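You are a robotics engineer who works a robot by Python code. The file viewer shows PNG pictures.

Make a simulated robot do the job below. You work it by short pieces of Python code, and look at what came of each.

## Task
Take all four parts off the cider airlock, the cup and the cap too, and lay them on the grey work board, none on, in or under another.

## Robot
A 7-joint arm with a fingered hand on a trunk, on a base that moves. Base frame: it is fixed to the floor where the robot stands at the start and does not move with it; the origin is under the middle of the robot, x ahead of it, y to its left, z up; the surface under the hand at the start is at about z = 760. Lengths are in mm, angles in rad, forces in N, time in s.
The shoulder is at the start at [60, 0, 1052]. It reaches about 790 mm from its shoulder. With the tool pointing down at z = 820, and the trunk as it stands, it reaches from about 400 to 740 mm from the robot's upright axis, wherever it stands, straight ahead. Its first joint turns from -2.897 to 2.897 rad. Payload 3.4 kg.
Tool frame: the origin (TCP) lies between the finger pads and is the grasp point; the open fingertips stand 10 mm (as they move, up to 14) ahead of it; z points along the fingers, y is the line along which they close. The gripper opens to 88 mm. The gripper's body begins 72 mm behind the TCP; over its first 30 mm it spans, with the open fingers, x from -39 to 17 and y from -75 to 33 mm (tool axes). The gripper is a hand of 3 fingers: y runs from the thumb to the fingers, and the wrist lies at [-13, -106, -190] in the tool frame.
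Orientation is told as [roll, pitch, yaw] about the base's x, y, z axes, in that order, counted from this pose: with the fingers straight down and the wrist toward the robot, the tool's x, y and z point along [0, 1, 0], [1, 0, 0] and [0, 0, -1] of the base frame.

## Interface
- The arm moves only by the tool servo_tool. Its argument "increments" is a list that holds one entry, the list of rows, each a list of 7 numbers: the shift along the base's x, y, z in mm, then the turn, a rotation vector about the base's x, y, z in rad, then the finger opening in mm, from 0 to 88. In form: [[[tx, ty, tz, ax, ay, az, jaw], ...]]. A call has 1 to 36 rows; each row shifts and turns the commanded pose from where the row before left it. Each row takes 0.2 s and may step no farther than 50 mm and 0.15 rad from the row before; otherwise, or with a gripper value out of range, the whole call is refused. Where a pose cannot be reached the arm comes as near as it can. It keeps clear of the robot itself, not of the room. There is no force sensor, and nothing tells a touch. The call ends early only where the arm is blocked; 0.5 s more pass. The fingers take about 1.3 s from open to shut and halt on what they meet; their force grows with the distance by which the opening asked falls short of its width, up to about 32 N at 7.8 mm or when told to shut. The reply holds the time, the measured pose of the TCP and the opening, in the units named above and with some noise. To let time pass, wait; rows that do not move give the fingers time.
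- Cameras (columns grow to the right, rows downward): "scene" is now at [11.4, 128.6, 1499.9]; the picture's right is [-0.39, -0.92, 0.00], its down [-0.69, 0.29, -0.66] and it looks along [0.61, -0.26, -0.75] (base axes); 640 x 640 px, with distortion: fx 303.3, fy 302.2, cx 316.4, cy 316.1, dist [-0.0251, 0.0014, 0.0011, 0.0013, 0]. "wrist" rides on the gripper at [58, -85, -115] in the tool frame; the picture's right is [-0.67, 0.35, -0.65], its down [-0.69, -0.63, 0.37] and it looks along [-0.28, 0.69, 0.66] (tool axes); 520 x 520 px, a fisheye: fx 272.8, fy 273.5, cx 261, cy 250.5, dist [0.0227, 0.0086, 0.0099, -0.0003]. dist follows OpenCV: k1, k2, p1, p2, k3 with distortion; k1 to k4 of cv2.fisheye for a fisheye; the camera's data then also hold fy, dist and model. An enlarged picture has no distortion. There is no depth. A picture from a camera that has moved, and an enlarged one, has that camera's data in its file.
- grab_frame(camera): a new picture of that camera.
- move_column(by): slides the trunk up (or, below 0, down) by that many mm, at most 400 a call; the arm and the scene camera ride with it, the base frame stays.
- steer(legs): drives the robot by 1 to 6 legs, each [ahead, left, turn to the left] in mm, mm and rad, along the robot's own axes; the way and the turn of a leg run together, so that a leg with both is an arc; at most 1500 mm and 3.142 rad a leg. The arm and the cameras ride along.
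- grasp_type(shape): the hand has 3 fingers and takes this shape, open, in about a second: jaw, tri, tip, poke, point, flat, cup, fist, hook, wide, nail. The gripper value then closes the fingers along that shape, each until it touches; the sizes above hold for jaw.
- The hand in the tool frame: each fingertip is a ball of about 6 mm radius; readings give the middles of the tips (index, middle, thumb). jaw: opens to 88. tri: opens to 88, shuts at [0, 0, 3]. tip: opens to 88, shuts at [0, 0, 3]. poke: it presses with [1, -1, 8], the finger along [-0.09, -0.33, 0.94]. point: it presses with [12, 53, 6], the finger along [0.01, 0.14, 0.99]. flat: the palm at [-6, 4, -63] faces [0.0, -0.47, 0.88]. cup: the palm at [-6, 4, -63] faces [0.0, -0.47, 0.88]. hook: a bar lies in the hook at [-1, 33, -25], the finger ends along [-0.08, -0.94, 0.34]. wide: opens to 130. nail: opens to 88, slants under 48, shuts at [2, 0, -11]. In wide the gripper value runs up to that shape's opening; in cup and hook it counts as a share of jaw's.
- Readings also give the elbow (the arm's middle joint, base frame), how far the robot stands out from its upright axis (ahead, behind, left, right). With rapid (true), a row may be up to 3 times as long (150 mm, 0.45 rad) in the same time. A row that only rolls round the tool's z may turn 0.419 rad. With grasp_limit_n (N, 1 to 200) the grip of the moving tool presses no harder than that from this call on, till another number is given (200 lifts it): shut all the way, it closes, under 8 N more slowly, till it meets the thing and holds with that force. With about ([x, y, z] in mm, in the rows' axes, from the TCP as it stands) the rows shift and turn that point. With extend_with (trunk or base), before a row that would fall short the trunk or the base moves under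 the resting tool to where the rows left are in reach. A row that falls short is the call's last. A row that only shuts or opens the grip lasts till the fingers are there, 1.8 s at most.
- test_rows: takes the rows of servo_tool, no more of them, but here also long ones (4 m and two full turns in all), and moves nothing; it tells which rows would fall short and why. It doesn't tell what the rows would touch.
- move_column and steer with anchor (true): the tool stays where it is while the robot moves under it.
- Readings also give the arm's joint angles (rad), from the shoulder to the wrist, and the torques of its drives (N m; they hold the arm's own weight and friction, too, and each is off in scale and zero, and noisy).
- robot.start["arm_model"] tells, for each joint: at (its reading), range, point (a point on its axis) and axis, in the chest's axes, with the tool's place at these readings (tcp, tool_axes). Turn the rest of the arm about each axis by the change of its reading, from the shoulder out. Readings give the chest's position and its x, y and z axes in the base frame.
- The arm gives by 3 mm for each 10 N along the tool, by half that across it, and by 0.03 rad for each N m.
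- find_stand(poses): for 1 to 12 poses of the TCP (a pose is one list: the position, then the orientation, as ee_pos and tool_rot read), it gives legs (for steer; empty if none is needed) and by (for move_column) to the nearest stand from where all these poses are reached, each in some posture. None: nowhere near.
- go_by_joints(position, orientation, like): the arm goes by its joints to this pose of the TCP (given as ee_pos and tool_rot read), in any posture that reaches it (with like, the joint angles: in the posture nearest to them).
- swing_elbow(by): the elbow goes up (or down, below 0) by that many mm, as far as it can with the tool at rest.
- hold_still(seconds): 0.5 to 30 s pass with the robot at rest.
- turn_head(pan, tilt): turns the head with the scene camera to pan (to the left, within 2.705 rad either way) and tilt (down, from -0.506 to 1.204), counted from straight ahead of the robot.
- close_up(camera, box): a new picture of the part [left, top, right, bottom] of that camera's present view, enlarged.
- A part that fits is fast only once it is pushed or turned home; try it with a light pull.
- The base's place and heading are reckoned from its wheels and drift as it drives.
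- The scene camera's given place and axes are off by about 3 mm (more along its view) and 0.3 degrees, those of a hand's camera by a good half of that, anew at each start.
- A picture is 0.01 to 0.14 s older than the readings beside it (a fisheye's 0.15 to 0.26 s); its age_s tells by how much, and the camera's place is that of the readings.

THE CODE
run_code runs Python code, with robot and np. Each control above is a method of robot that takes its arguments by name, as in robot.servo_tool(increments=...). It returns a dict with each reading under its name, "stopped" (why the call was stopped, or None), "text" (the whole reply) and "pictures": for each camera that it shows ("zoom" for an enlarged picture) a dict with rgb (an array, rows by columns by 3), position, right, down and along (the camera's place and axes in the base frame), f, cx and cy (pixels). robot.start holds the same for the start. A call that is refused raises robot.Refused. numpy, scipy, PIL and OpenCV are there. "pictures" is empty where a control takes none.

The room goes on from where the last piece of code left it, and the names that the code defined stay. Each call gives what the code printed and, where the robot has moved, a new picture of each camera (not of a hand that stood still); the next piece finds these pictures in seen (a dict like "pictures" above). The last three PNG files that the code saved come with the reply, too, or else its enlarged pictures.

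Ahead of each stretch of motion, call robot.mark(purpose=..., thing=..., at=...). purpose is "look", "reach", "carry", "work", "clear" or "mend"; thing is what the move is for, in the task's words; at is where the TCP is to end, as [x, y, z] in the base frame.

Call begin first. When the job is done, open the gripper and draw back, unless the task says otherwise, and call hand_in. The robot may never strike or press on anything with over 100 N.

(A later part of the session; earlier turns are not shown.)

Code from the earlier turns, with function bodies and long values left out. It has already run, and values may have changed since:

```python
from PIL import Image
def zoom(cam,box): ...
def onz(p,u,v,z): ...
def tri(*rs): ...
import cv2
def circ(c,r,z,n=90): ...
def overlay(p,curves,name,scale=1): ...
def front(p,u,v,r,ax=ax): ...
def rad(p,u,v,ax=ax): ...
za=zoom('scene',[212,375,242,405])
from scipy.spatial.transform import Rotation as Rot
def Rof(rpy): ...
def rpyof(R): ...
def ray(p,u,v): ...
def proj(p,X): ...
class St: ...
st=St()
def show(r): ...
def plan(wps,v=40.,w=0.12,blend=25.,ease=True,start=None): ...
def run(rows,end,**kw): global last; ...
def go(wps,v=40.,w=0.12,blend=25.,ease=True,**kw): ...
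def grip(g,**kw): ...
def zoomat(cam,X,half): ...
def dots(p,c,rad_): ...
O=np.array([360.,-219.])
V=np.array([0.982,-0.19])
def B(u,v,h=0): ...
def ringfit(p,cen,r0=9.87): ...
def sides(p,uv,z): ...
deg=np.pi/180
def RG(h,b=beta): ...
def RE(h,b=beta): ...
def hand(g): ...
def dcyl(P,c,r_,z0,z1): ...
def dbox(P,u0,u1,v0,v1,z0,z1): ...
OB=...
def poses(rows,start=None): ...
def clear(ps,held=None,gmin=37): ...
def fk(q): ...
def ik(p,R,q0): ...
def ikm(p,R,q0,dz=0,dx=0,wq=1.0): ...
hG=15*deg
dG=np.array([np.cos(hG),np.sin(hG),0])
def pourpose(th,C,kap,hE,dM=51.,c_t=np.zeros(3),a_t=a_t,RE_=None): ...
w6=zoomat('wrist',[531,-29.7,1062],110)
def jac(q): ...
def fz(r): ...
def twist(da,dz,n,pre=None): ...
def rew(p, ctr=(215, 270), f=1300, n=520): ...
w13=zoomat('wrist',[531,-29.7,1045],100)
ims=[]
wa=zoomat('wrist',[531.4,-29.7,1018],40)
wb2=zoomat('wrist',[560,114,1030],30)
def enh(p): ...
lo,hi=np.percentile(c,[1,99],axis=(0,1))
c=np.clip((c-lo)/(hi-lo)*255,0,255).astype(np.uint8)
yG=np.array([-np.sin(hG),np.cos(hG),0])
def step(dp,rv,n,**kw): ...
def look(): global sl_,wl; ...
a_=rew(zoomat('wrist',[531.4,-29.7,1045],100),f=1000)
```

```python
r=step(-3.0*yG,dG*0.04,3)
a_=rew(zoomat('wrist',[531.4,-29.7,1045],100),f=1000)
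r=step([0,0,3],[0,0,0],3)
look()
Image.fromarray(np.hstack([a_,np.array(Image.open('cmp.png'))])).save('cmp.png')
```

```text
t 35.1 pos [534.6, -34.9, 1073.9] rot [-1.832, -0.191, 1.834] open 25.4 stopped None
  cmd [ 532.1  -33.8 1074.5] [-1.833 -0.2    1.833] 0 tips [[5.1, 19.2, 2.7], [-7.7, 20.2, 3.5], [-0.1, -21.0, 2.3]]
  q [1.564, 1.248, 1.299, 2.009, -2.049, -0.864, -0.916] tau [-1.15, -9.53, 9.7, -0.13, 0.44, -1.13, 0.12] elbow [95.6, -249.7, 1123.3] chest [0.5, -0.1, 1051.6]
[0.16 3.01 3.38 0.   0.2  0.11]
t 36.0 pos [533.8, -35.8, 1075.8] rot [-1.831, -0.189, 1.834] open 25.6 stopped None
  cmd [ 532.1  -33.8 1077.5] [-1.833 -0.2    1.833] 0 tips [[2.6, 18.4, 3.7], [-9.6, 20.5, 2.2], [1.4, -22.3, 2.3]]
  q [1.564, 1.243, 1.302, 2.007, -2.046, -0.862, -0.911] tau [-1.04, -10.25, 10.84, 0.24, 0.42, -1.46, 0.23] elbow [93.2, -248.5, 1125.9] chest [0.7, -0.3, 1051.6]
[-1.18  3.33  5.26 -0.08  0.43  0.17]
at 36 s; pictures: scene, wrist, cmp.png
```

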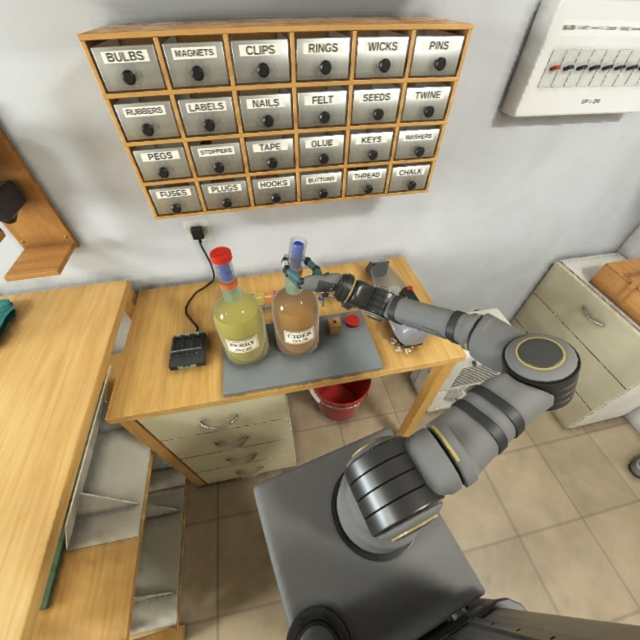

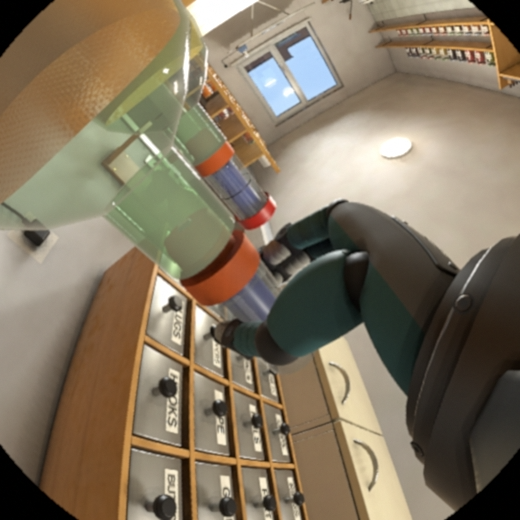

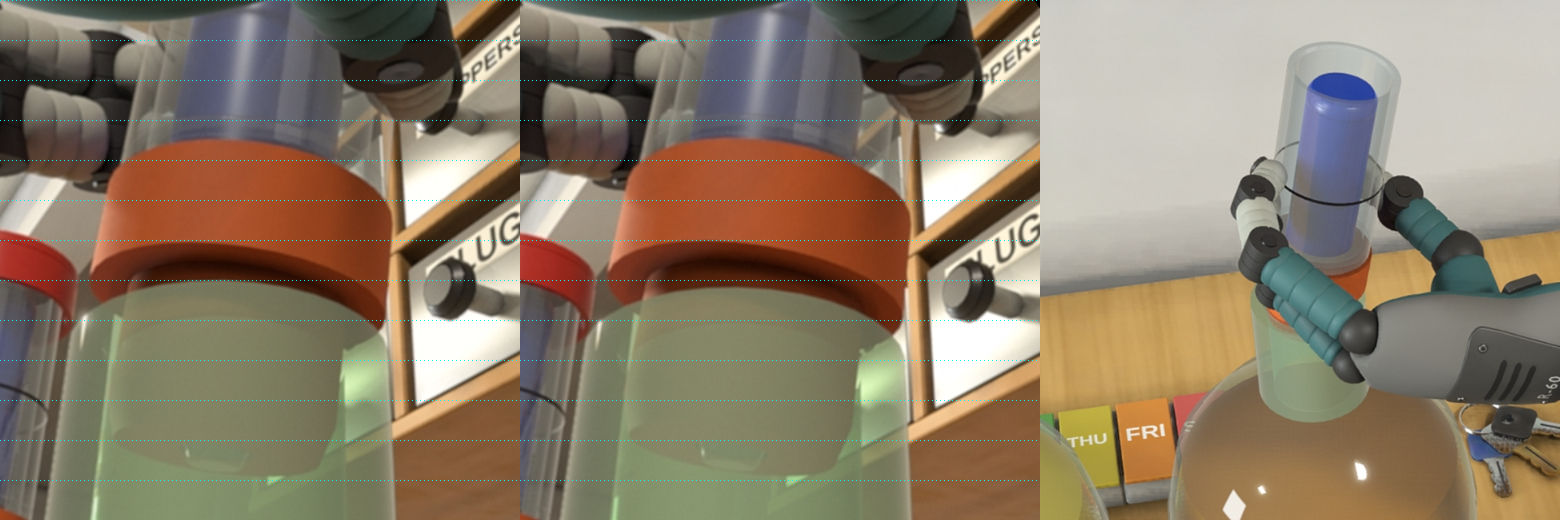

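```python
r=step(-4.0*yG,dG*0.05,3)
a_=rew(zoomat('wrist',[531.4,-29.7,1045],100),f=1000)
r=step([0,0,3],[0,0,0],3)
look()
Image.fromarray(np.hstack([a_,np.array(Image.open('cmp.png'))])).save('cmp.png')
```

```text
t 36.8 pos [536.3, -39.2, 1077.4] rot [-1.834, -0.243, 1.835] open 25.5 stopped None
  cmd [ 533.1  -37.7 1077.5] [-1.833 -0.25   1.833] 0 tips [[2.6, 18.4, 3.7], [-10.3, 19.3, 1.8], [1.4, -20.6, 1.7]]
  q [1.562, 1.264, 1.299, 2.004, -2.026, -0.873, -0.901] tau [-0.94, -9.65, 9.25, -0.15, 0.43, -1.18, 0.17] elbow [92.8, -250.6, 1123.5] chest [0.5, -0.2, 1051.6]
[-0.86  2.28  3.    0.05  0.19  0.14]
t 37.7 pos [534.8, -38.1, 1079.4] rot [-1.835, -0.244, 1.834] open 25.5 stopped None
  cmd [ 533.1  -37.7 1080.5] [-1.833 -0.25   1.833] 0 tips [[2.6, 18.4, 3.7], [-10.3, 19.3, 1.8], [1.4, -20.6, 1.7]]
  q [1.564, 1.262, 1.304, 2.004, -2.021, -0.873, -0.895] tau [-0.42, -10.38, 9.56, -0.04, 0.43, -0.94, 0.13] elbow [95.9, -251.1, 1122.6] chest [0.5, 0.0, 1051.6]
[-0.71  2.58  3.14 -0.06  0.32 -0.03]
at 38 s; pictures: scene, wrist, cmp.png
```

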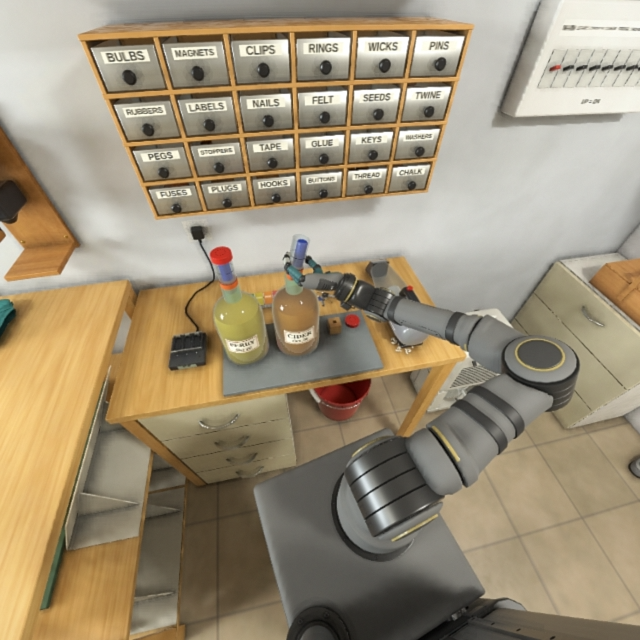

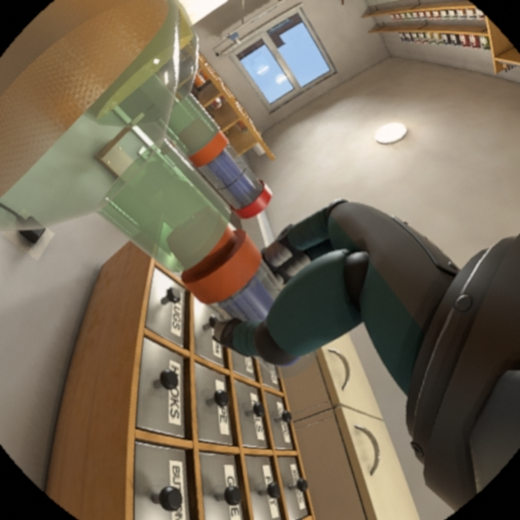

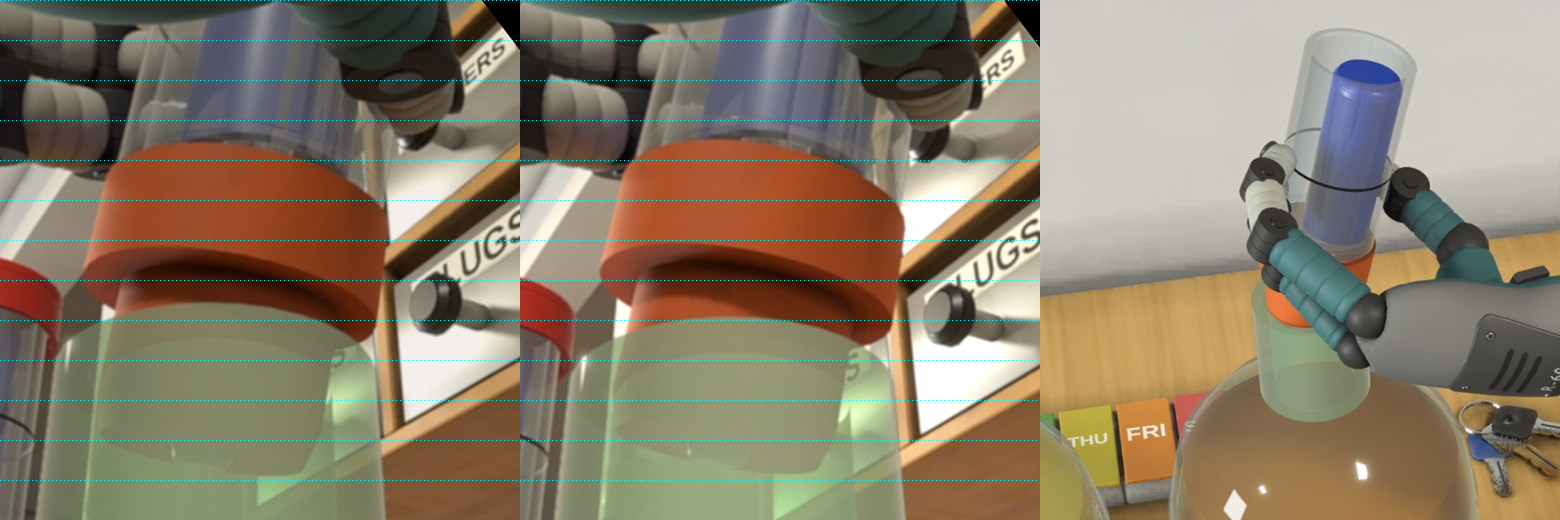

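```python
robot.mark(purpose='mend',thing='bung of the cider airlock',at=[532,-30,1067])
r=go([((530.8,-29.6,1073),RG(hG),0),((530.8,-29.6,1069.5),RG(hG),0)],v=3.5,w=0.07,blend=2,ease=False); print(fz(r))
look()
s14=zoomat('scene',[531,-30,1080],32)
Image.fromarray(np.hstack([rew(w6,f=1000),np.array(Image.open('cmp.png'))])).save('cmp.png')
axs=np.array([530.2,-30.9])
overlay(s14,[circ(axs,18.7,1080),circ(axs,19.7,1050),circ(axs,18.5,1120)],'ov2.png',1)
```

```text
t 39.3 pos [533.7, -29.1, 1069.9] rot [-1.83, -0.007, 1.835] open 24.9 stopped None
  cmd [ 530.8  -29.6 1069.5] [-1.833 -0.     1.833] 0 tips [[5.8, 18.8, 2.3], [-8.9, 20.7, 3.5], [0.9, -19.8, 1.1]]
  q [1.56, 1.173, 1.3, 2.0, -2.124, -0.841, -0.956] tau [0.76, -9.16, 7.09, -1.12, 0.52, -0.41, -0.05] elbow [92.9, -243.1, 1140.8] chest [-1.3, 1.1, 1050.1]
[-1.04 -0.51 -0.6   0.08 -0.06 -0.15]
at 39 s; pictures: scene, wrist, cmp.png, ov2.png
```

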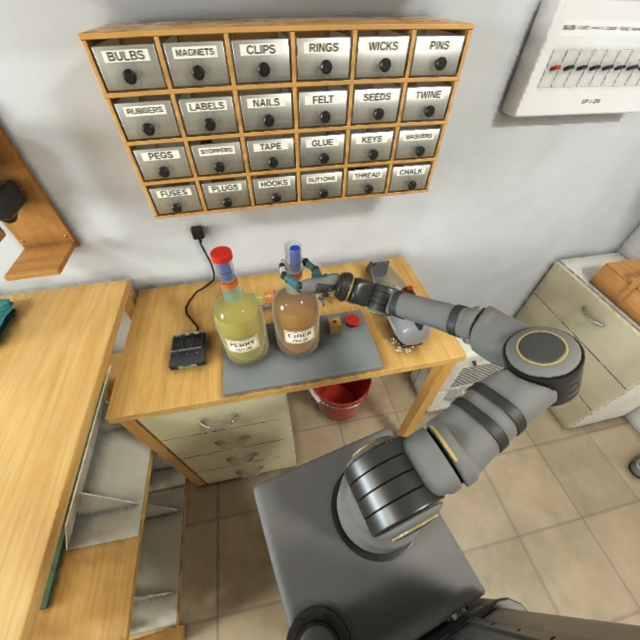

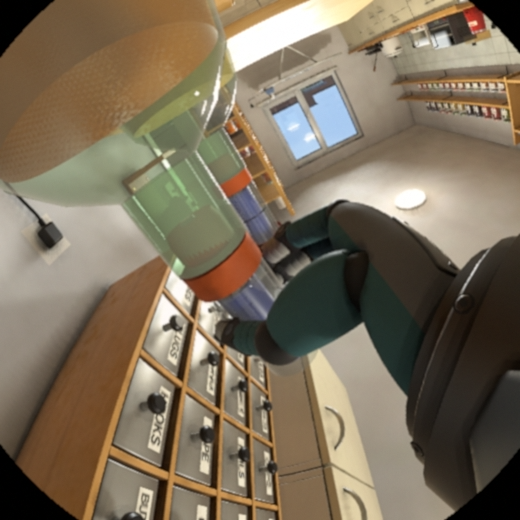

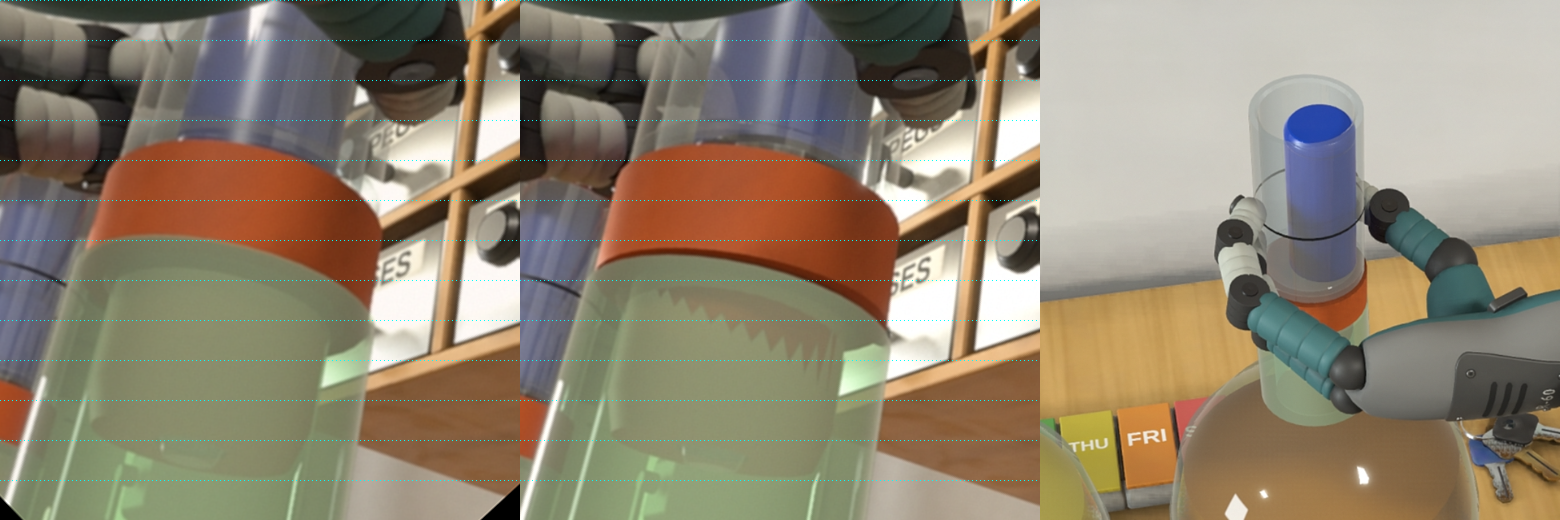

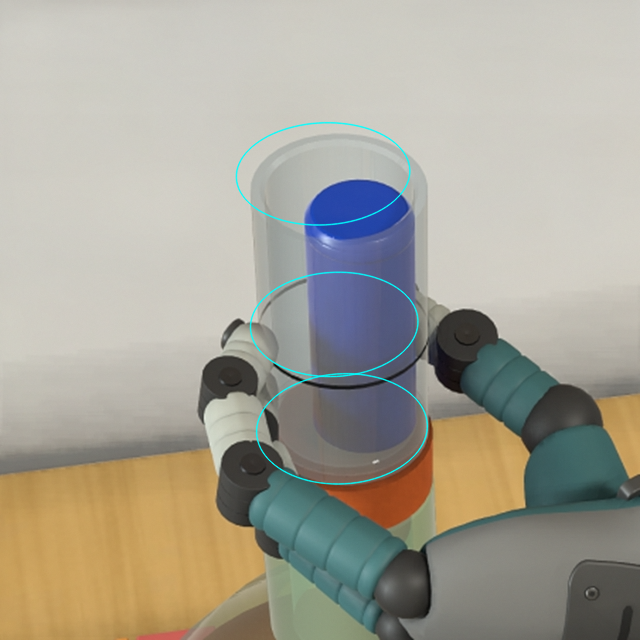

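```python
wa2=zoomat('wrist',[532.4,-29.7,1018],40)
wj=zoomat('wrist',[532.4,-29.7,1052],45)
def enhc(p):
    c=p['rgb'][130:390,130:390].astype(float); lo,hi=np.percentile(c,[1,99],axis=(0,1)); c=np.clip((c-lo)/(hi-lo)*255,0,255).astype(np.uint8)
    return cv2.resize(c,(520,520),interpolation=cv2.INTER_CUBIC)
Image.fromarray(np.hstack([enhc(wa),enhc(wa2),wj['rgb']])).save('cmp.png')
```

```text
at 39 s; pictures: cmp.png
```

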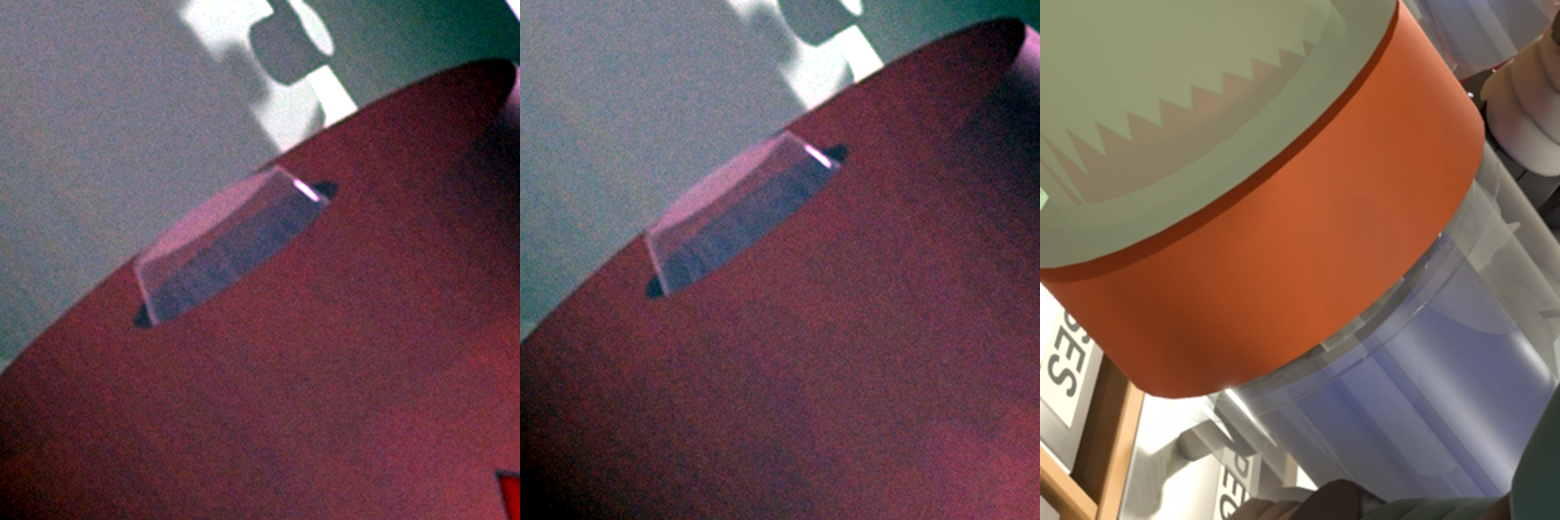

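```python
r=step(1.0*yG+[0,0,-1.5],-dG*0.03,2)
r=step([-1.5,-0.4,-12],[0,0,0],4)
look()
s15=zoomat('scene',[531,-30,1080],32)
overlay(s15,[circ(axs,18.7,1079),circ(axs,19.7,1049),circ(axs,18.5,1119)],'ov2.png',1)
```

```text
t 40.2 pos [532.4, -29.3, 1067.3] rot [-1.829, 0.027, 1.834] open 24.9 stopped None
  cmd [ 530.5  -28.6 1068. ] [-1.833  0.03   1.833] 0 tips [[4.0, 18.7, 2.7], [-10.1, 20.8, 3.1], [0.9, -19.8, 1.1]]
  q [1.56, 1.159, 1.299, 1.998, -2.136, -0.84, -0.962] tau [0.62, -10.21, 6.68, -1.03, 0.41, -0.18, -0.03] elbow [93.8, -244.1, 1148.9] chest [-1.3, 1.1, 1050.1]
[-0.53 -0.24 -1.3  -0.02 -0.   -0.16]
t 41.4 pos [533.0, -28.2, 1063.8] rot [-1.838, 0.021, 1.839] open 24.1 stopped None
  cmd [ 529.  -29. 1056.] [-1.833  0.03   1.833] 0 tips [[4.9, 18.8, 3.5], [-11.1, 21.3, 2.7], [-2.9, -19.8, 1.2]]
  q [1.546, 1.175, 1.283, 1.991, -2.138, -0.846, -0.981] tau [0.61, -8.32, -6.08, 1.56, -2.35, 2.05, 0.5] elbow [100.3, -243.4, 1141.7] chest [-1.6, 1.1, 1050.4]
[-10.48  -4.91 -26.13   0.09  -0.5    0.46]
at 41 s; pictures: scene, wrist, cmp.png, ov2.png
```

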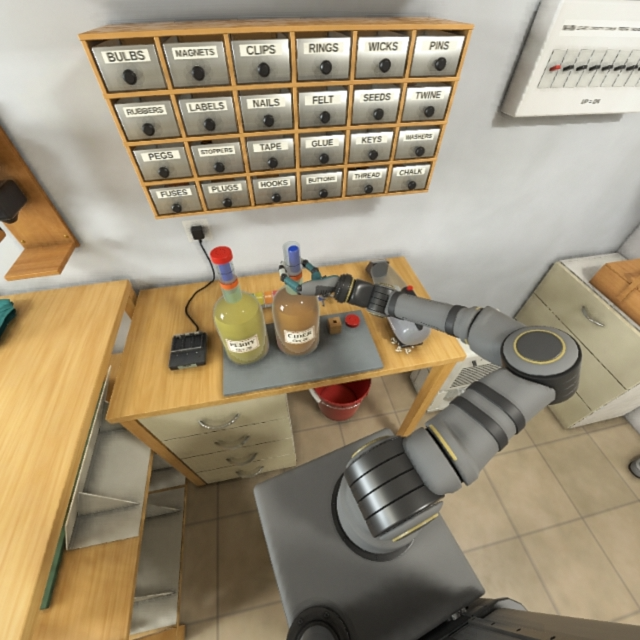

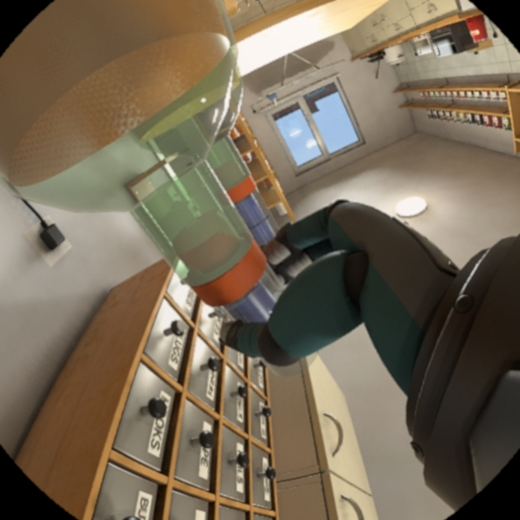

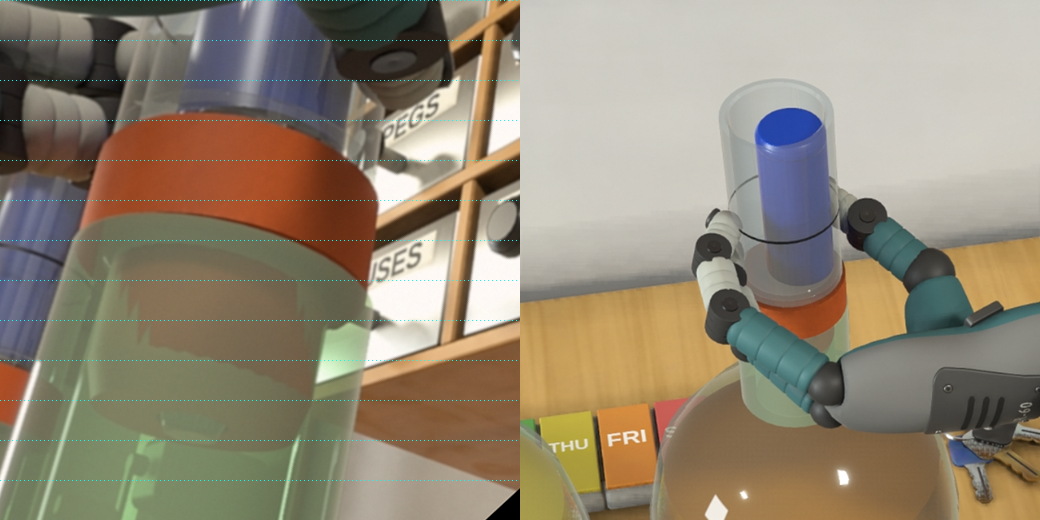

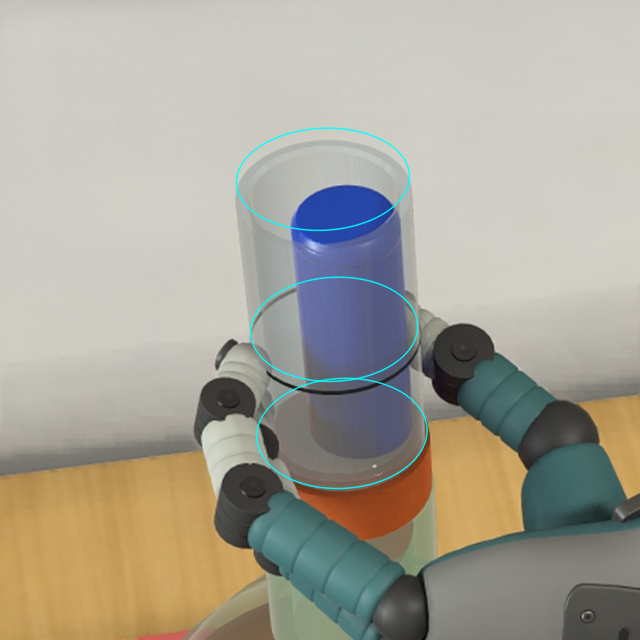

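```python
r=step([4.5,1.2,3],[0,0,0],2)
a_=rew(zoomat('wrist',[531.4,-29.7,1045],100),f=1000)
robot.mark(purpose='work',thing='body of the cider airlock',at=[532,-30,1072])
rows=[[-1.5,-0.7,4.5,0,0,0,0],[-1.3,-0.7,4,0,0,0,0],[0,0,1.2,0,0,0,0],[0,0,1.2,0,0,0,0],[0,0,1.1,0,0,0,0]]
r=run(rows,(st.p+np.array(rows)[:,:3].sum(0),st.R,0)); print(fz(r))
look()
Image.fromarray(np.hstack([a_,np.array(Image.open('cmp.png'))])).save('cmp.png')
```

```text
t 42.0 pos [534.7, -29.0, 1063.4] rot [-1.833, 0.018, 1.838] open 23.9 stopped None
  cmd [ 533.5  -27.8 1059. ] [-1.833  0.03   1.833] 0 tips [[4.9, 18.8, 3.5], [-11.1, 21.3, 2.7], [-2.7, -19.9, 2.1]]
  q [1.539, 1.173, 1.283, 1.984, -2.135, -0.845, -0.976] tau [0.16, -9.63, -0.58, 0.13, -1.2, 1.65, 0.33] elbow [101.5, -242.8, 1145.0] chest [-0.7, 0.0, 1051.1]
[ -2.75  -2.12 -16.19  -0.11  -0.16   0.29]
t 43.2 pos [531.8, -29.9, 1070.2] rot [-1.828, 0.023, 1.834] open 24.4 stopped None
  cmd [ 530.7  -29.2 1071. ] [-1.833  0.03   1.833] 0 tips [[4.7, 19.0, 2.8], [-9.9, 20.4, 2.4], [0.1, -19.7, 2.1]]
  q [1.567, 1.166, 1.309, 2.002, -2.147, -0.831, -0.953] tau [0.75, -9.15, 8.5, -1.49, 0.52, -0.48, -0.04] elbow [93.5, -241.3, 1145.2] chest [-0.6, -0.2, 1051.0]
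[-0.07 -0.46  1.19 -0.13  0.11  0.02]
at 43 s; pictures: scene, wrist, cmp.png
```

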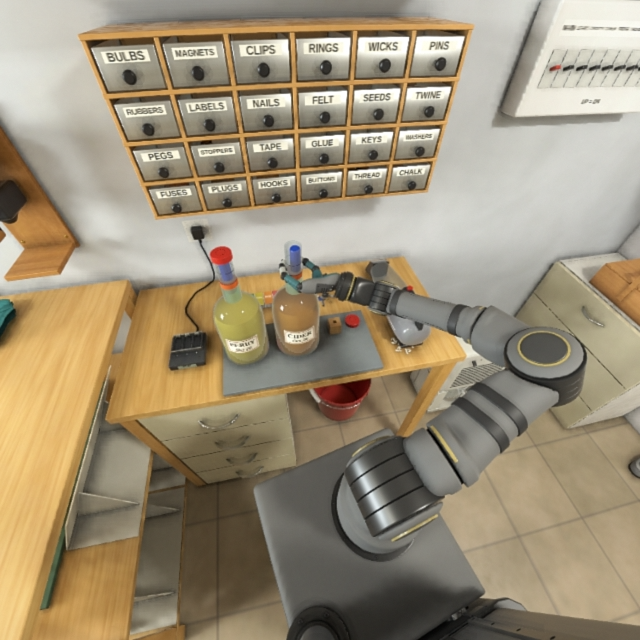

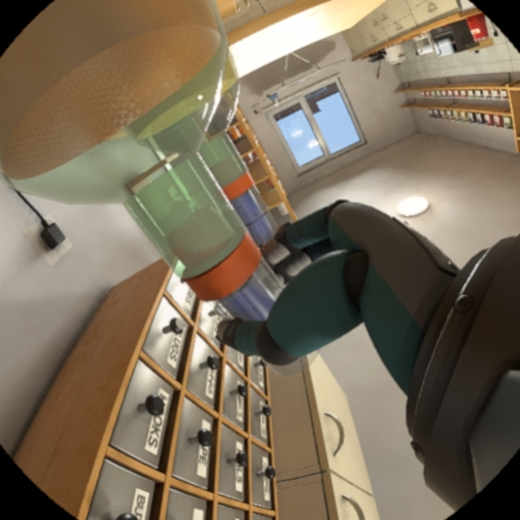

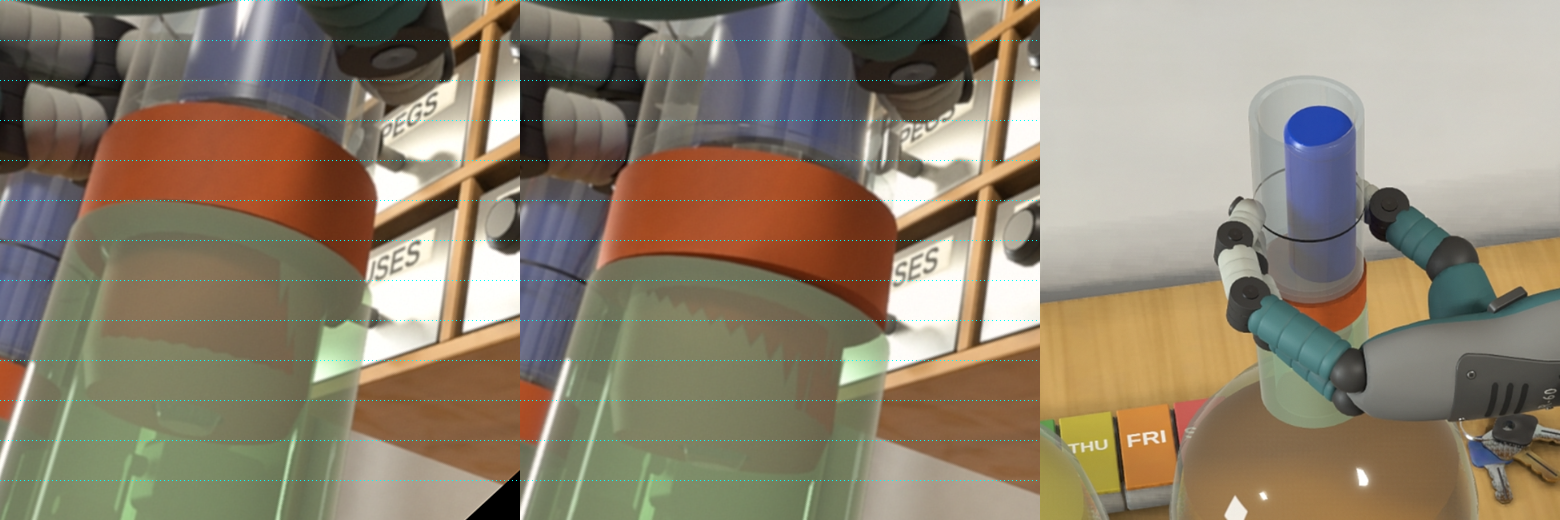

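```python
AX=np.array([532.0,-29.8])
q=np.array(last['joint angles'])
bF=-40*deg
RF=RG(hG,bF); PF=np.r_[AX,1041.5]-2.5*dG
print('flange',ikm(PF,RF,q))
S=hand(58); P=PF+S[:,:3]@RF.T; print((OB['body'](P)-S[:,3]).round(), (OB['cider'](P)-S[:,3]).round())
qF=ikm(PF,RF,q)[0]
for dz in (0,60):
  print('trunk',dz)
  for uv in [(290,36),(45,38)]:
    for h in (0,15,30):
        p=B(*uv,29); R=RG(h*deg,bF); qq,e,m=ikm(p,R,qF,dz); c=clear([(p,R,58)]); print('press',uv,h,qq.round(2),round(e,1),round(m,2),{k:v[0] for k,v in c.items() if v[0]<30})
    for h,b in [(-15,10),(0,10),(0,5),(10,5),(10,0),(20,0)]:
        p=B(*uv,59); R=RG(h*deg,b*deg); qq,e,m=ikm(p,R,qF,dz); c=clear([(p,R,58)]); print('regrip',uv,h,b,qq.round(2),round(e,1),round(m,2),{k:v for k,v in c.items() if v[0]<30})
P=onz(za,300,478,763); print('table edge v',(P[:2]-O)@V, (onz(za,267,383,775)[:2]-O)@V)
```

```text
flange (array([ 1.27678146,  0.51027511,  1.04811337,  1.75914003, -2.44376726,
       -0.9903089 ,  0.29667658]), np.float64(0.01139521955732834), np.float64(0.4185727358149629))
[ 14.  15.  22.  30.  38.  10.  12.  16.  20.  23.  11.  11.  15.  29.
  28.  16.  40.  79. 111. 113. 109.] [  7.  12.  21.  32.  45.   7.  11.  22.  35.  50.   6.   9.  17.  36.
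  51.  43.  69. 111. 144. 113. 116.]
trunk 0
press (290, 36) 0 [ 0.79  0.76  0.57  2.37 -1.08 -0.65 -1.22] 0.1 0.19 {'cider': 24.8, 'board': 16.4, 'table': 28.4}
press (290, 36) 15 [ 1.16  1.03  0.87  2.22 -2.05 -0.36 -0.67] 0.0 0.34 {'cider': 18.6, 'board': 16.4, 'table': 28.4}
press (290, 36) 30 [ 1.01  0.97  0.74  2.04 -2.41 -0.65 -0.39] 0.0 0.45 {'cider': 15.0, 'board': 16.4, 'table': 28.4}
regrip (290, 36) -15 10 [ 1.02  1.53  0.57  2.3  -1.15 -1.36 -2.47] 0.0 0.26 {'perry': (29.3, 0.0, 0)}
regrip (290, 36) 0 10 [ 1.33  1.59  0.66  2.23 -1.62 -0.92 -2.17] 0.0 0.33 {'cider': (24.2, 0.0, 10), 'board': (27.3, 0.0, 19), 'table': (12.2, 0.0, 19)}
regrip (290, 36) 0 5 [ 1.15  1.39  0.6   2.29 -1.41 -1.07 -2.13] 0.0 0.28 {'cider': (24.2, 0.0, 10), 'table': (18.5, 0.0, 19)}
regrip (290, 36) 10 5 [ 1.66  1.79  0.84  2.2  -2.34 -0.48 -1.52] 0.0 0.27 {'cider': (19.9, 0.0, 10), 'board': (13.9, 0.0, 19), 'table': (-0.9, 0.0, 19)}
regrip (290, 36) 10 0 [ 1.67  1.75  0.87  2.25 -2.31 -0.39 -1.46] 0.1 0.31 {'cider': (19.9, 0.0, 10), 'board': (19.0, 0.0, 19), 'table': (7.1, 0.0, 19)}
regrip (290, 36) 20 0 [ 1.55  1.64  0.89  2.13 -2.53 -0.57 -1.14] 0.0 0.33 {'cider': (16.7, 0.0, 10), 'board': (-3.1, 0.0, 19), 'table': (-8.4, 0.0, 19)}
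press (45, 38) 0 [ 1.6   0.98  0.71  1.98 -2.52 -0.76 -0.34] 0.0 0.34 {'board': 16.4, 'table': 28.4}
press (45, 38) 15 [ 1.35  0.96  0.5   1.77 -2.56 -1.06 -0.39] 0.0 0.31 {'board': 16.4, 'table': 28.4, 'vac': 6.2}
press (45, 38) 30 [ 1.13  1.01  0.32  1.55 -2.6  -1.33 -0.47] 0.0 0.27 {'board': 16.4, 'table': 28.4, 'vac': -24.3}
regrip (45, 38) -15 10 [ 1.91  1.47  0.68  2.03 -2.13 -0.97 -1.56] 0.0 0.53 {}
regrip (45, 38) 0 10 [ 1.89  1.53  0.77  1.83 -2.52 -1.09 -1.17] 0.0 0.34 {'table': (10.2, 0.0, 19)}
regrip (45, 38) 0 5 [ 1.88  1.45  0.76  1.88 -2.47 -1.04 -1.13] 0.0 0.39 {'table': (16.5, 0.0, 19)}
regrip (45, 38) 10 5 [ 1.74  1.42  0.71  1.72 -2.53 -1.23 -1.04] 0.0 0.33 {'table': (-2.9, 0.0, 19)}
regrip (45, 38) 10 0 [ 1.74  1.36  0.72  1.76 -2.53 -1.18 -0.97] 0.0 0.33 {'table': (5.3, 0.0, 19)}
regrip (45, 38) 20 0 [ 1.57  1.34  0.63  1.59 -2.55 -1.39 -0.93] 0.0 0.31 {'table': (-8.9, 0.0, 19), 'vac': (21.8, 0.0, 16)}
trunk 60
press (290, 36) 0 [ 0.69  0.99  0.43  2.25 -1.04 -0.73 -1.37] 0.1 0.32 {'cider': 24.8, 'board': 16.4, 'table': 28.4}
press (290, 36) 15 [ 1.13  1.26  0.78  2.11 -2.08 -0.31 -0.81] 0.1 0.46 {'cider': 18.6, 'board': 16.4, 'table': 28.4}
press (290, 36) 30 [ 1.    1.21  0.7   1.94 -2.53 -0.57 -0.42] 0.0 0.33 {'cider': 15.0, 'board': 16.4, 'table': 28.4}
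regrip (290, 36) -15 10 [ 1.06  1.76  0.52  2.09 -1.31 -1.31 -2.45] 0.1 0.3 {'perry': (29.3, 0.0, 0)}
regrip (290, 36) 0 10 [ 1.29  1.76  0.58  2.03 -1.75 -0.96 -2.12] 0.0 0.3 {'cider': (24.2, 0.0, 10), 'board': (27.3, 0.0, 19), 'table': (12.2, 0.0, 19)}
regrip (290, 36) 0 5 [ 1.33  1.73  0.61  2.09 -1.69 -0.87 -2.11] 0.0 0.33 {'cider': (24.2, 0.0, 10), 'table': (18.5, 0.0, 19)}
regrip (290, 36) 10 5 [ 1.46  1.79  0.7   2.01 -2.17 -0.7  -1.7 ] 0.0 0.27 {'cider': (19.9, 0.0, 10), 'board': (13.9, 0.0, 19), 'table': (-0.9, 0.0, 19)}
regrip (290, 36) 10 0 [ 1.53  1.8   0.74  2.07 -2.23 -0.55 -1.59] 0.0 0.26 {'cider': (19.9, 0.0, 10), 'board': (19.0, 0.0, 19), 'table': (7.1, 0.0, 19)}
regrip (290, 36) 20 0 [ 1.46  1.74  0.78  1.96 -2.52 -0.67 -1.25] 0.0 0.32 {'cider': (16.7, 0.0, 10), 'board': (-3.1, 0.0, 19), 'table': (-8.4, 0.0, 19)}
press (45, 38) 0 [ 1.53  1.16  0.62  1.87 -2.53 -0.71 -0.45] 0.0 0.34 {'board': 16.4, 'table': 28.4}
press (45, 38) 15 [ 1.3   1.14  0.43  1.66 -2.56 -1.02 -0.48] 0.0 0.31 {'board': 16.4, 'table': 28.4, 'vac': 6.2}
press (45, 38) 30 [ 1.09  1.18  0.27  1.44 -2.59 -1.28 -0.53] 0.0 0.27 {'board': 16.4, 'table': 28.4, 'vac': -24.3}
regrip (45, 38) -15 10 [ 1.97  1.74  0.68  1.84 -2.38 -0.93 -1.48] 0.0 0.32 {}
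regrip (45, 38) 0 10 [ 1.8   1.68  0.67  1.63 -2.53 -1.16 -1.24] 0.0 0.34 {'table': (10.2, 0.0, 19)}
regrip (45, 38) 0 5 [ 1.81  1.62  0.68  1.69 -2.52 -1.09 -1.18] 0.0 0.34 {'table': (16.5, 0.0, 19)}
regrip (45, 38) 10 5 [ 1.64  1.58  0.62  1.53 -2.54 -1.29 -1.11] 0.0 0.32 {'table': (-2.9, 0.0, 19)}
regrip (45, 38) 10 0 [ 1.65  1.52  0.62  1.59 -2.54 -1.22 -1.05] 0.0 0.32 {'table': (5.3, 0.0, 19)}
regrip (45, 38) 20 0 [ 1.49  1.51  0.55  1.41 -2.55 -1.43 -1.  ] 0.0 0.31 {'table': (-8.9, 0.0, 19), 'vac': (21.8, 0.0, 16)}
table edge v -10.188407887531154 2.556887570426766
at 43 s; pictures: none, as the robot has not moved
```

```python
hF=5*deg; dF=np.array([np.cos(hF),np.sin(hF),0]); RF=RG(hF,bF); PF=np.r_[AX,1041.5]-2.5*dF
off=np.array([1.5,0,0])
r=go([(st.p+[0,0,-2.5],RG(hG),0)],v=3,ease=False)
robot.mark(purpose='reach',thing='bung of the cider airlock',at=[float(x) for x in PF.round()])
r=grip(60)
rows,end=plan([(PF-off,RF,58)],v=12,w=0.13)
print(robot.test_rows(increments=[rows])['text'],clear(poses(rows)))
r=run(rows,end)
w16=zoomat('wrist',[532,-29.8,1050],100)
s16=zoomat('scene',[531,-30,1060],40)
def tipsW(r): return [np.array(r['ee_pos'])+Rof(r['tool_rot'])@np.array(t) for t in r['fingertips']]
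print(np.round(tipsW(r),1))
overlay(w16,[circ(AX,18.7,1078),circ(AX,19.7,1048.5),circ(AX,19.7,1033.5)],'ov1.png',2)
Image.fromarray(s16['rgb']).save('ov2.png')
```

```text
t 43.8 pos [530.9, -29.1, 1069.3] rot [-1.834, 0.007, 1.834] open 24.4 stopped None
  cmd [ 530.7  -29.2 1068.5] [-1.833 -0.     1.833] 0 tips [[4.7, 19.0, 2.8], [-9.9, 20.4, 2.4], [-0.7, -20.0, 2.6]]
  q [1.566, 1.183, 1.304, 2.002, -2.142, -0.833, -0.96] tau [0.19, -9.13, 6.85, -1.02, 0.47, -0.46, 0.0] elbow [95.5, -244.7, 1140.8] chest [-0.6, -0.2, 1051.1]
t 45.2 pos [530.5, -29.3, 1069.1] rot [-1.832, 0.007, 1.834] open 59.0 stopped None
  cmd [ 530.7  -29.2 1068.5] [-1.833 -0.     1.833] 60.0 tips [[5.1, 35.9, 3.5], [-8.8, 37.1, 2.1], [-0.2, -37.1, 2.0]]
  q [1.566, 1.182, 1.304, 2.004, -2.142, -0.834, -0.96] tau [0.06, -9.46, 7.64, -0.98, 0.42, -0.43, 0.02] elbow [94.4, -247.3, 1139.7] chest [-0.8, -0.3, 1051.0]
every row is in reach
fingertips at the last pose, as now bent (base frame): [[527.0, 5.0, 1035.0], [535.0, 7.0, 1046.0], [535.0, -67.0, 1040.0]] {'cider': (5.8, 7.0, 10), 'perry': (65.7, 9.5, 0), 'block': (158.1, 0.0, 19), 'board': (187.1, 0.0, 19), 'table': (199.1, 0.0, 19), 'vac': (105.7, 0.0, 18), 'cab': (207.5, 0.0, 10), 'body': (8.3, 6.0, 10)}
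t 47.6 pos [529.9, -30.1, 1041.1] rot [-0.876, 0.003, 1.661] open 57.6 stopped None
  cmd [ 528.   -30.  1041.5] [-0.873  0.     1.658] 58 tips [[4.8, 35.1, 4.3], [-9.0, 35.0, 2.9], [-0.1, -35.8, 1.5]]
  q [1.368, 0.407, 1.117, 1.89, -2.302, -0.833, 0.293] tau [-0.24, -7.45, 2.62, -3.6, 0.42, -0.15, 0.07] elbow [114.5, -108.0, 1288.1] chest [-0.6, 0.7, 1052.0]
[[ 527.     4.9 1034.6]
 [ 534.7    5.5 1046.1]
 [ 534.3  -65.6 1040.3]]
at 48 s; pictures: scene, wrist, ov1.png, ov2.png
```

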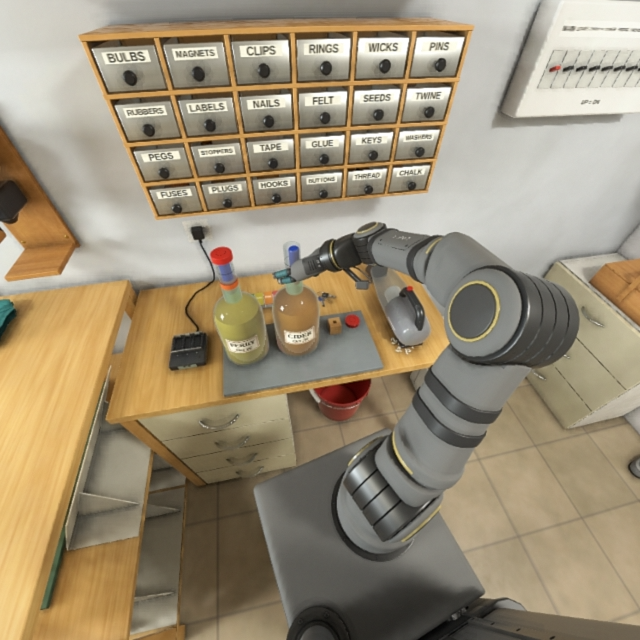

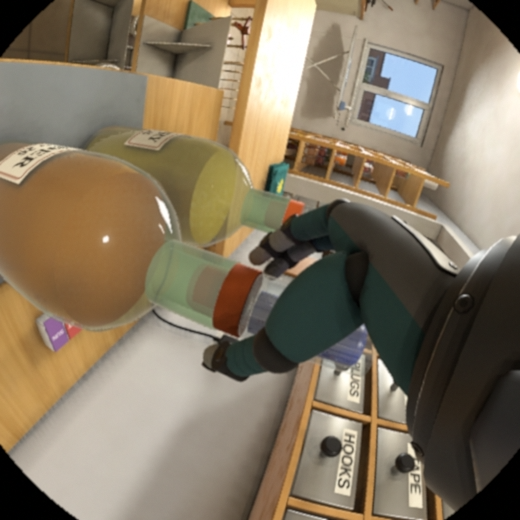

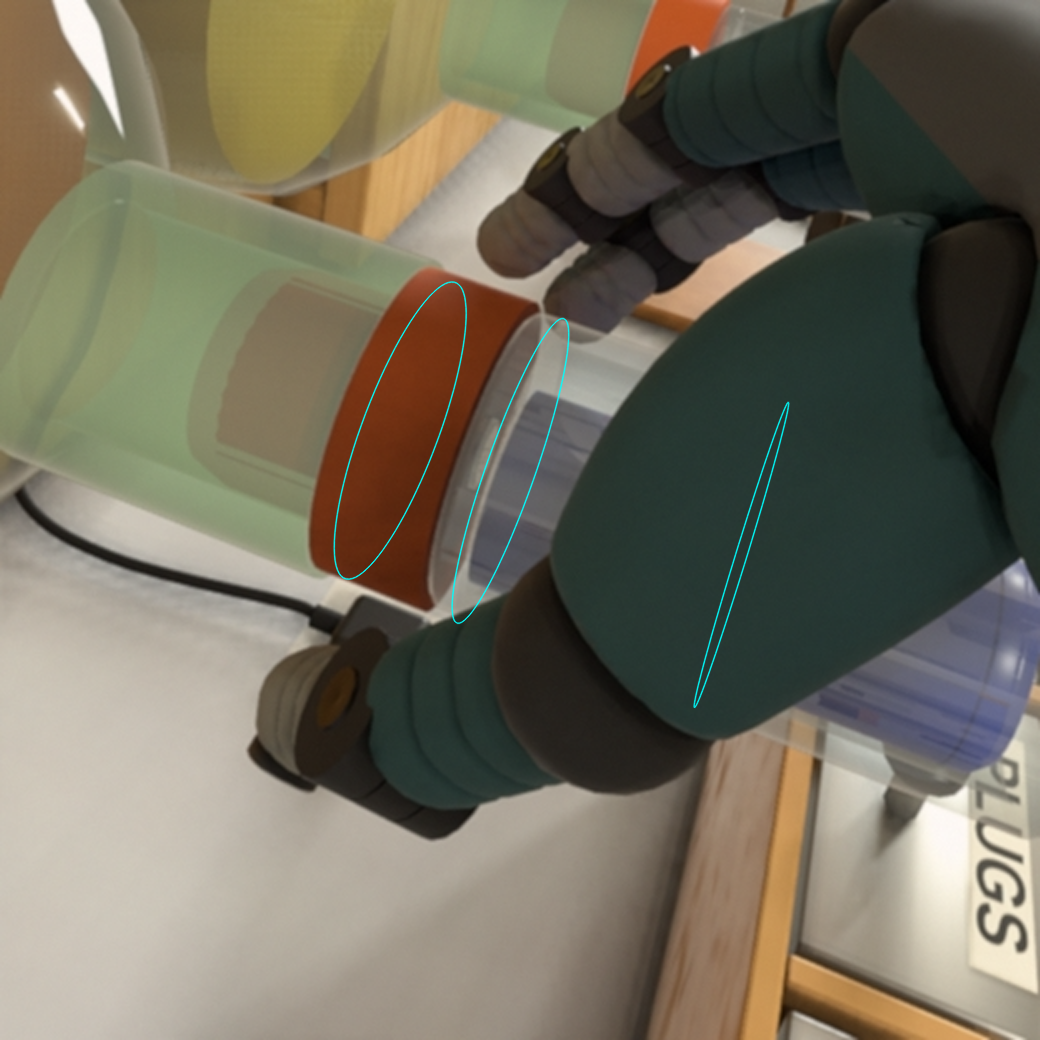

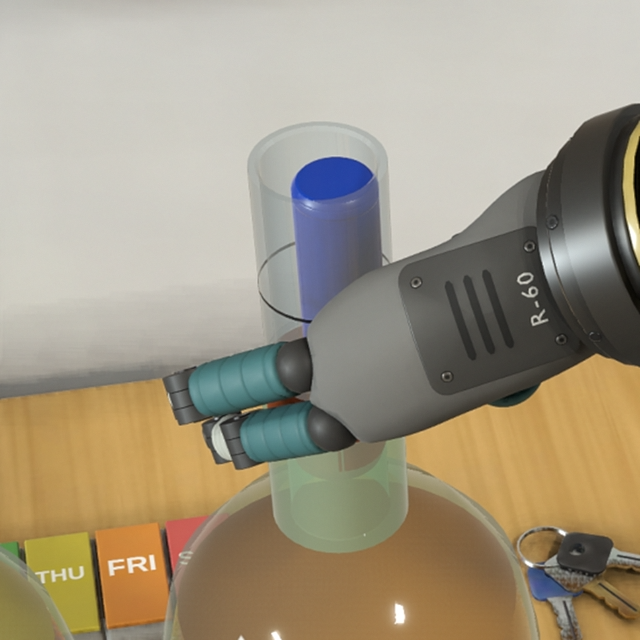

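```python
def ball(p,c,r_=6):
    d=c-p['position'];d/=np.linalg.norm(d);e1=np.cross(d,[0,0,1.]);e1/=np.linalg.norm(e1);e2=np.cross(d,e1);a=np.linspace(0,2*np.pi,40)
    return c+r_*(np.outer(np.cos(a),e1)+np.outer(np.sin(a),e2))
w17=zoomat('wrist',[532,-29.8,1040],90)
A2=AX+[-0.5,0.5]
overlay(w17,[circ(A2,19.7,1044.7),circ(A2,19.7,1029.7)]+[ball(w17,t) for t in tipsW(r)],'ov1.png',2)
print(w17['position'],w16['position'],np.array(r['ee_pos'])+Rof(r['tool_rot'])@np.array([58,-85,-115]))
print(fk(np.array(r['joint angles']))[0],r['ee_pos'])
s17=zoomat('scene',[531,-30,1060],40)
overlay(s17,[circ(axs,18.7,1079),circ(axs,18.5,1119)]+[ball(s17,t) for t in tipsW(r)],'ov2.png',1)
```

```text
[ 411.6 -125.8 1072.6] [ 411.6 -125.8 1072.6] [ 412.584701   -125.97009744 1070.42652446]
[ 530.2997949   -31.03608893 1040.6800693 ] [529.9, -30.1, 1041.1]
at 48 s; pictures: ov1.png, ov2.png
```

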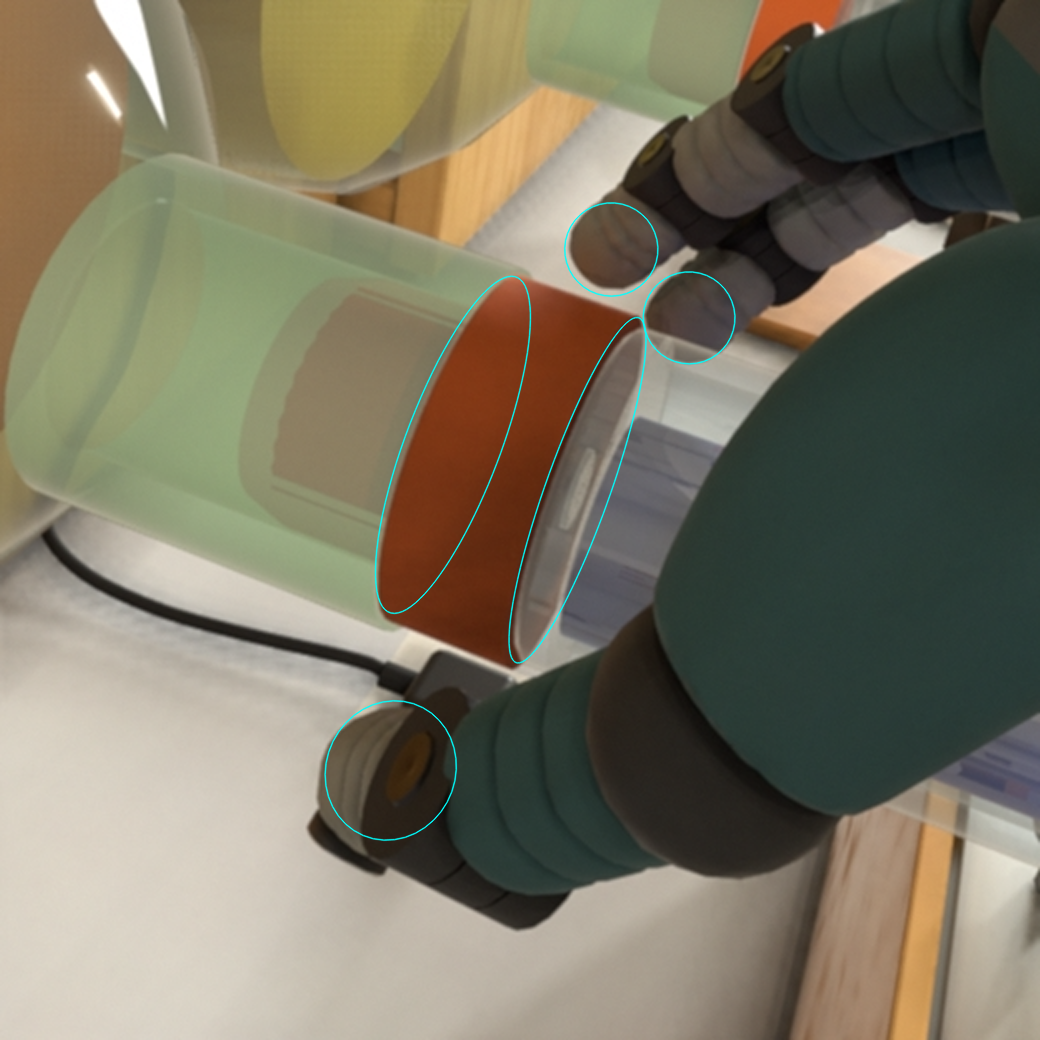

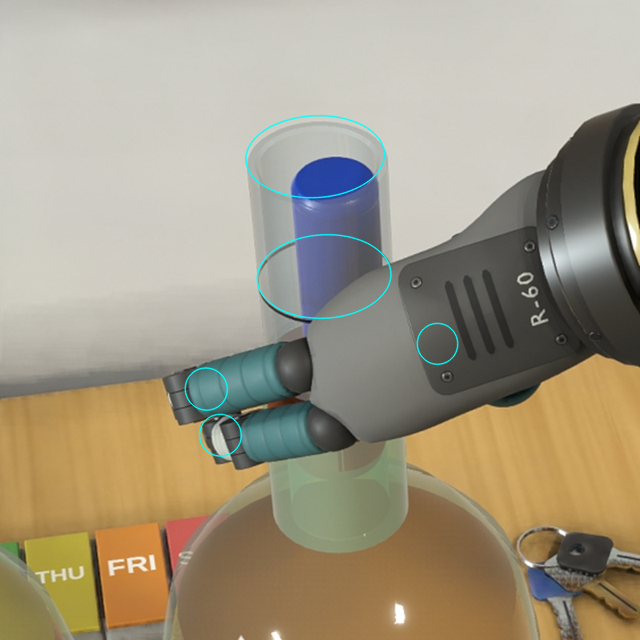

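```python
r=step([-0.6,0.6,-3.0],[0,0,0],1) if False else run([[-0.6,0.6,-3.0,0,0,0,52]],(st.p+[-0.6,0.6,-3.0],st.R,52))
r=grip(0,grasp_limit_n=30)
print(np.round(tipsW(r),1))
w18=zoomat('wrist',[532,-29.8,1038],90)
s18=zoomat('scene',[531,-30,1060],40)
overlay(s18,[circ(axs,18.7,1079),circ(axs,18.5,1119)],'ov2.png',1)
Image.fromarray(cv2.resize(w18['rgb'],(900,900),interpolation=cv2.INTER_CUBIC)).save('ov1.png')
```

```text
t 48.4 pos [529.9, -29.1, 1038.6] rot [-0.876, 0.005, 1.662] open 51.9 stopped None
  cmd [ 527.4  -29.4 1038.5] [-0.873  0.     1.658] 52 tips [[4.6, 32.1, 3.5], [-9.3, 32.8, 2.5], [0.4, -31.2, 3.1]]
  q [1.367, 0.41, 1.115, 1.899, -2.3, -0.824, 0.283] tau [0.35, -6.34, 3.18, -3.16, 0.61, 0.02, 0.01] elbow [114.7, -109.7, 1286.2] chest [-0.6, 0.7, 1052.0]
t 49.9 pos [530.1, -29.2, 1038.5] rot [-0.876, 0.003, 1.662] open 30.6 stopped None
  cmd [ 527.4  -29.4 1038.5] [-0.873  0.     1.658] 0.0 tips [[3.8, 22.2, 2.6], [-8.9, 22.3, 3.2], [-0.6, -22.9, 2.2]]
  q [1.367, 0.41, 1.115, 1.899, -2.3, -0.824, 0.283] tau [0.23, -6.45, 2.63, -3.3, 0.45, -0.05, 0.02] elbow [114.7, -109.7, 1286.2] chest [-0.5, 0.8, 1052.1]
[[ 527.6   -7.1 1033.8]
 [ 536.2   -6.2 1043.2]
 [ 534.3  -51.8 1037.6]]
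at 50 s; pictures: scene, wrist, ov2.png, ov1.png
```

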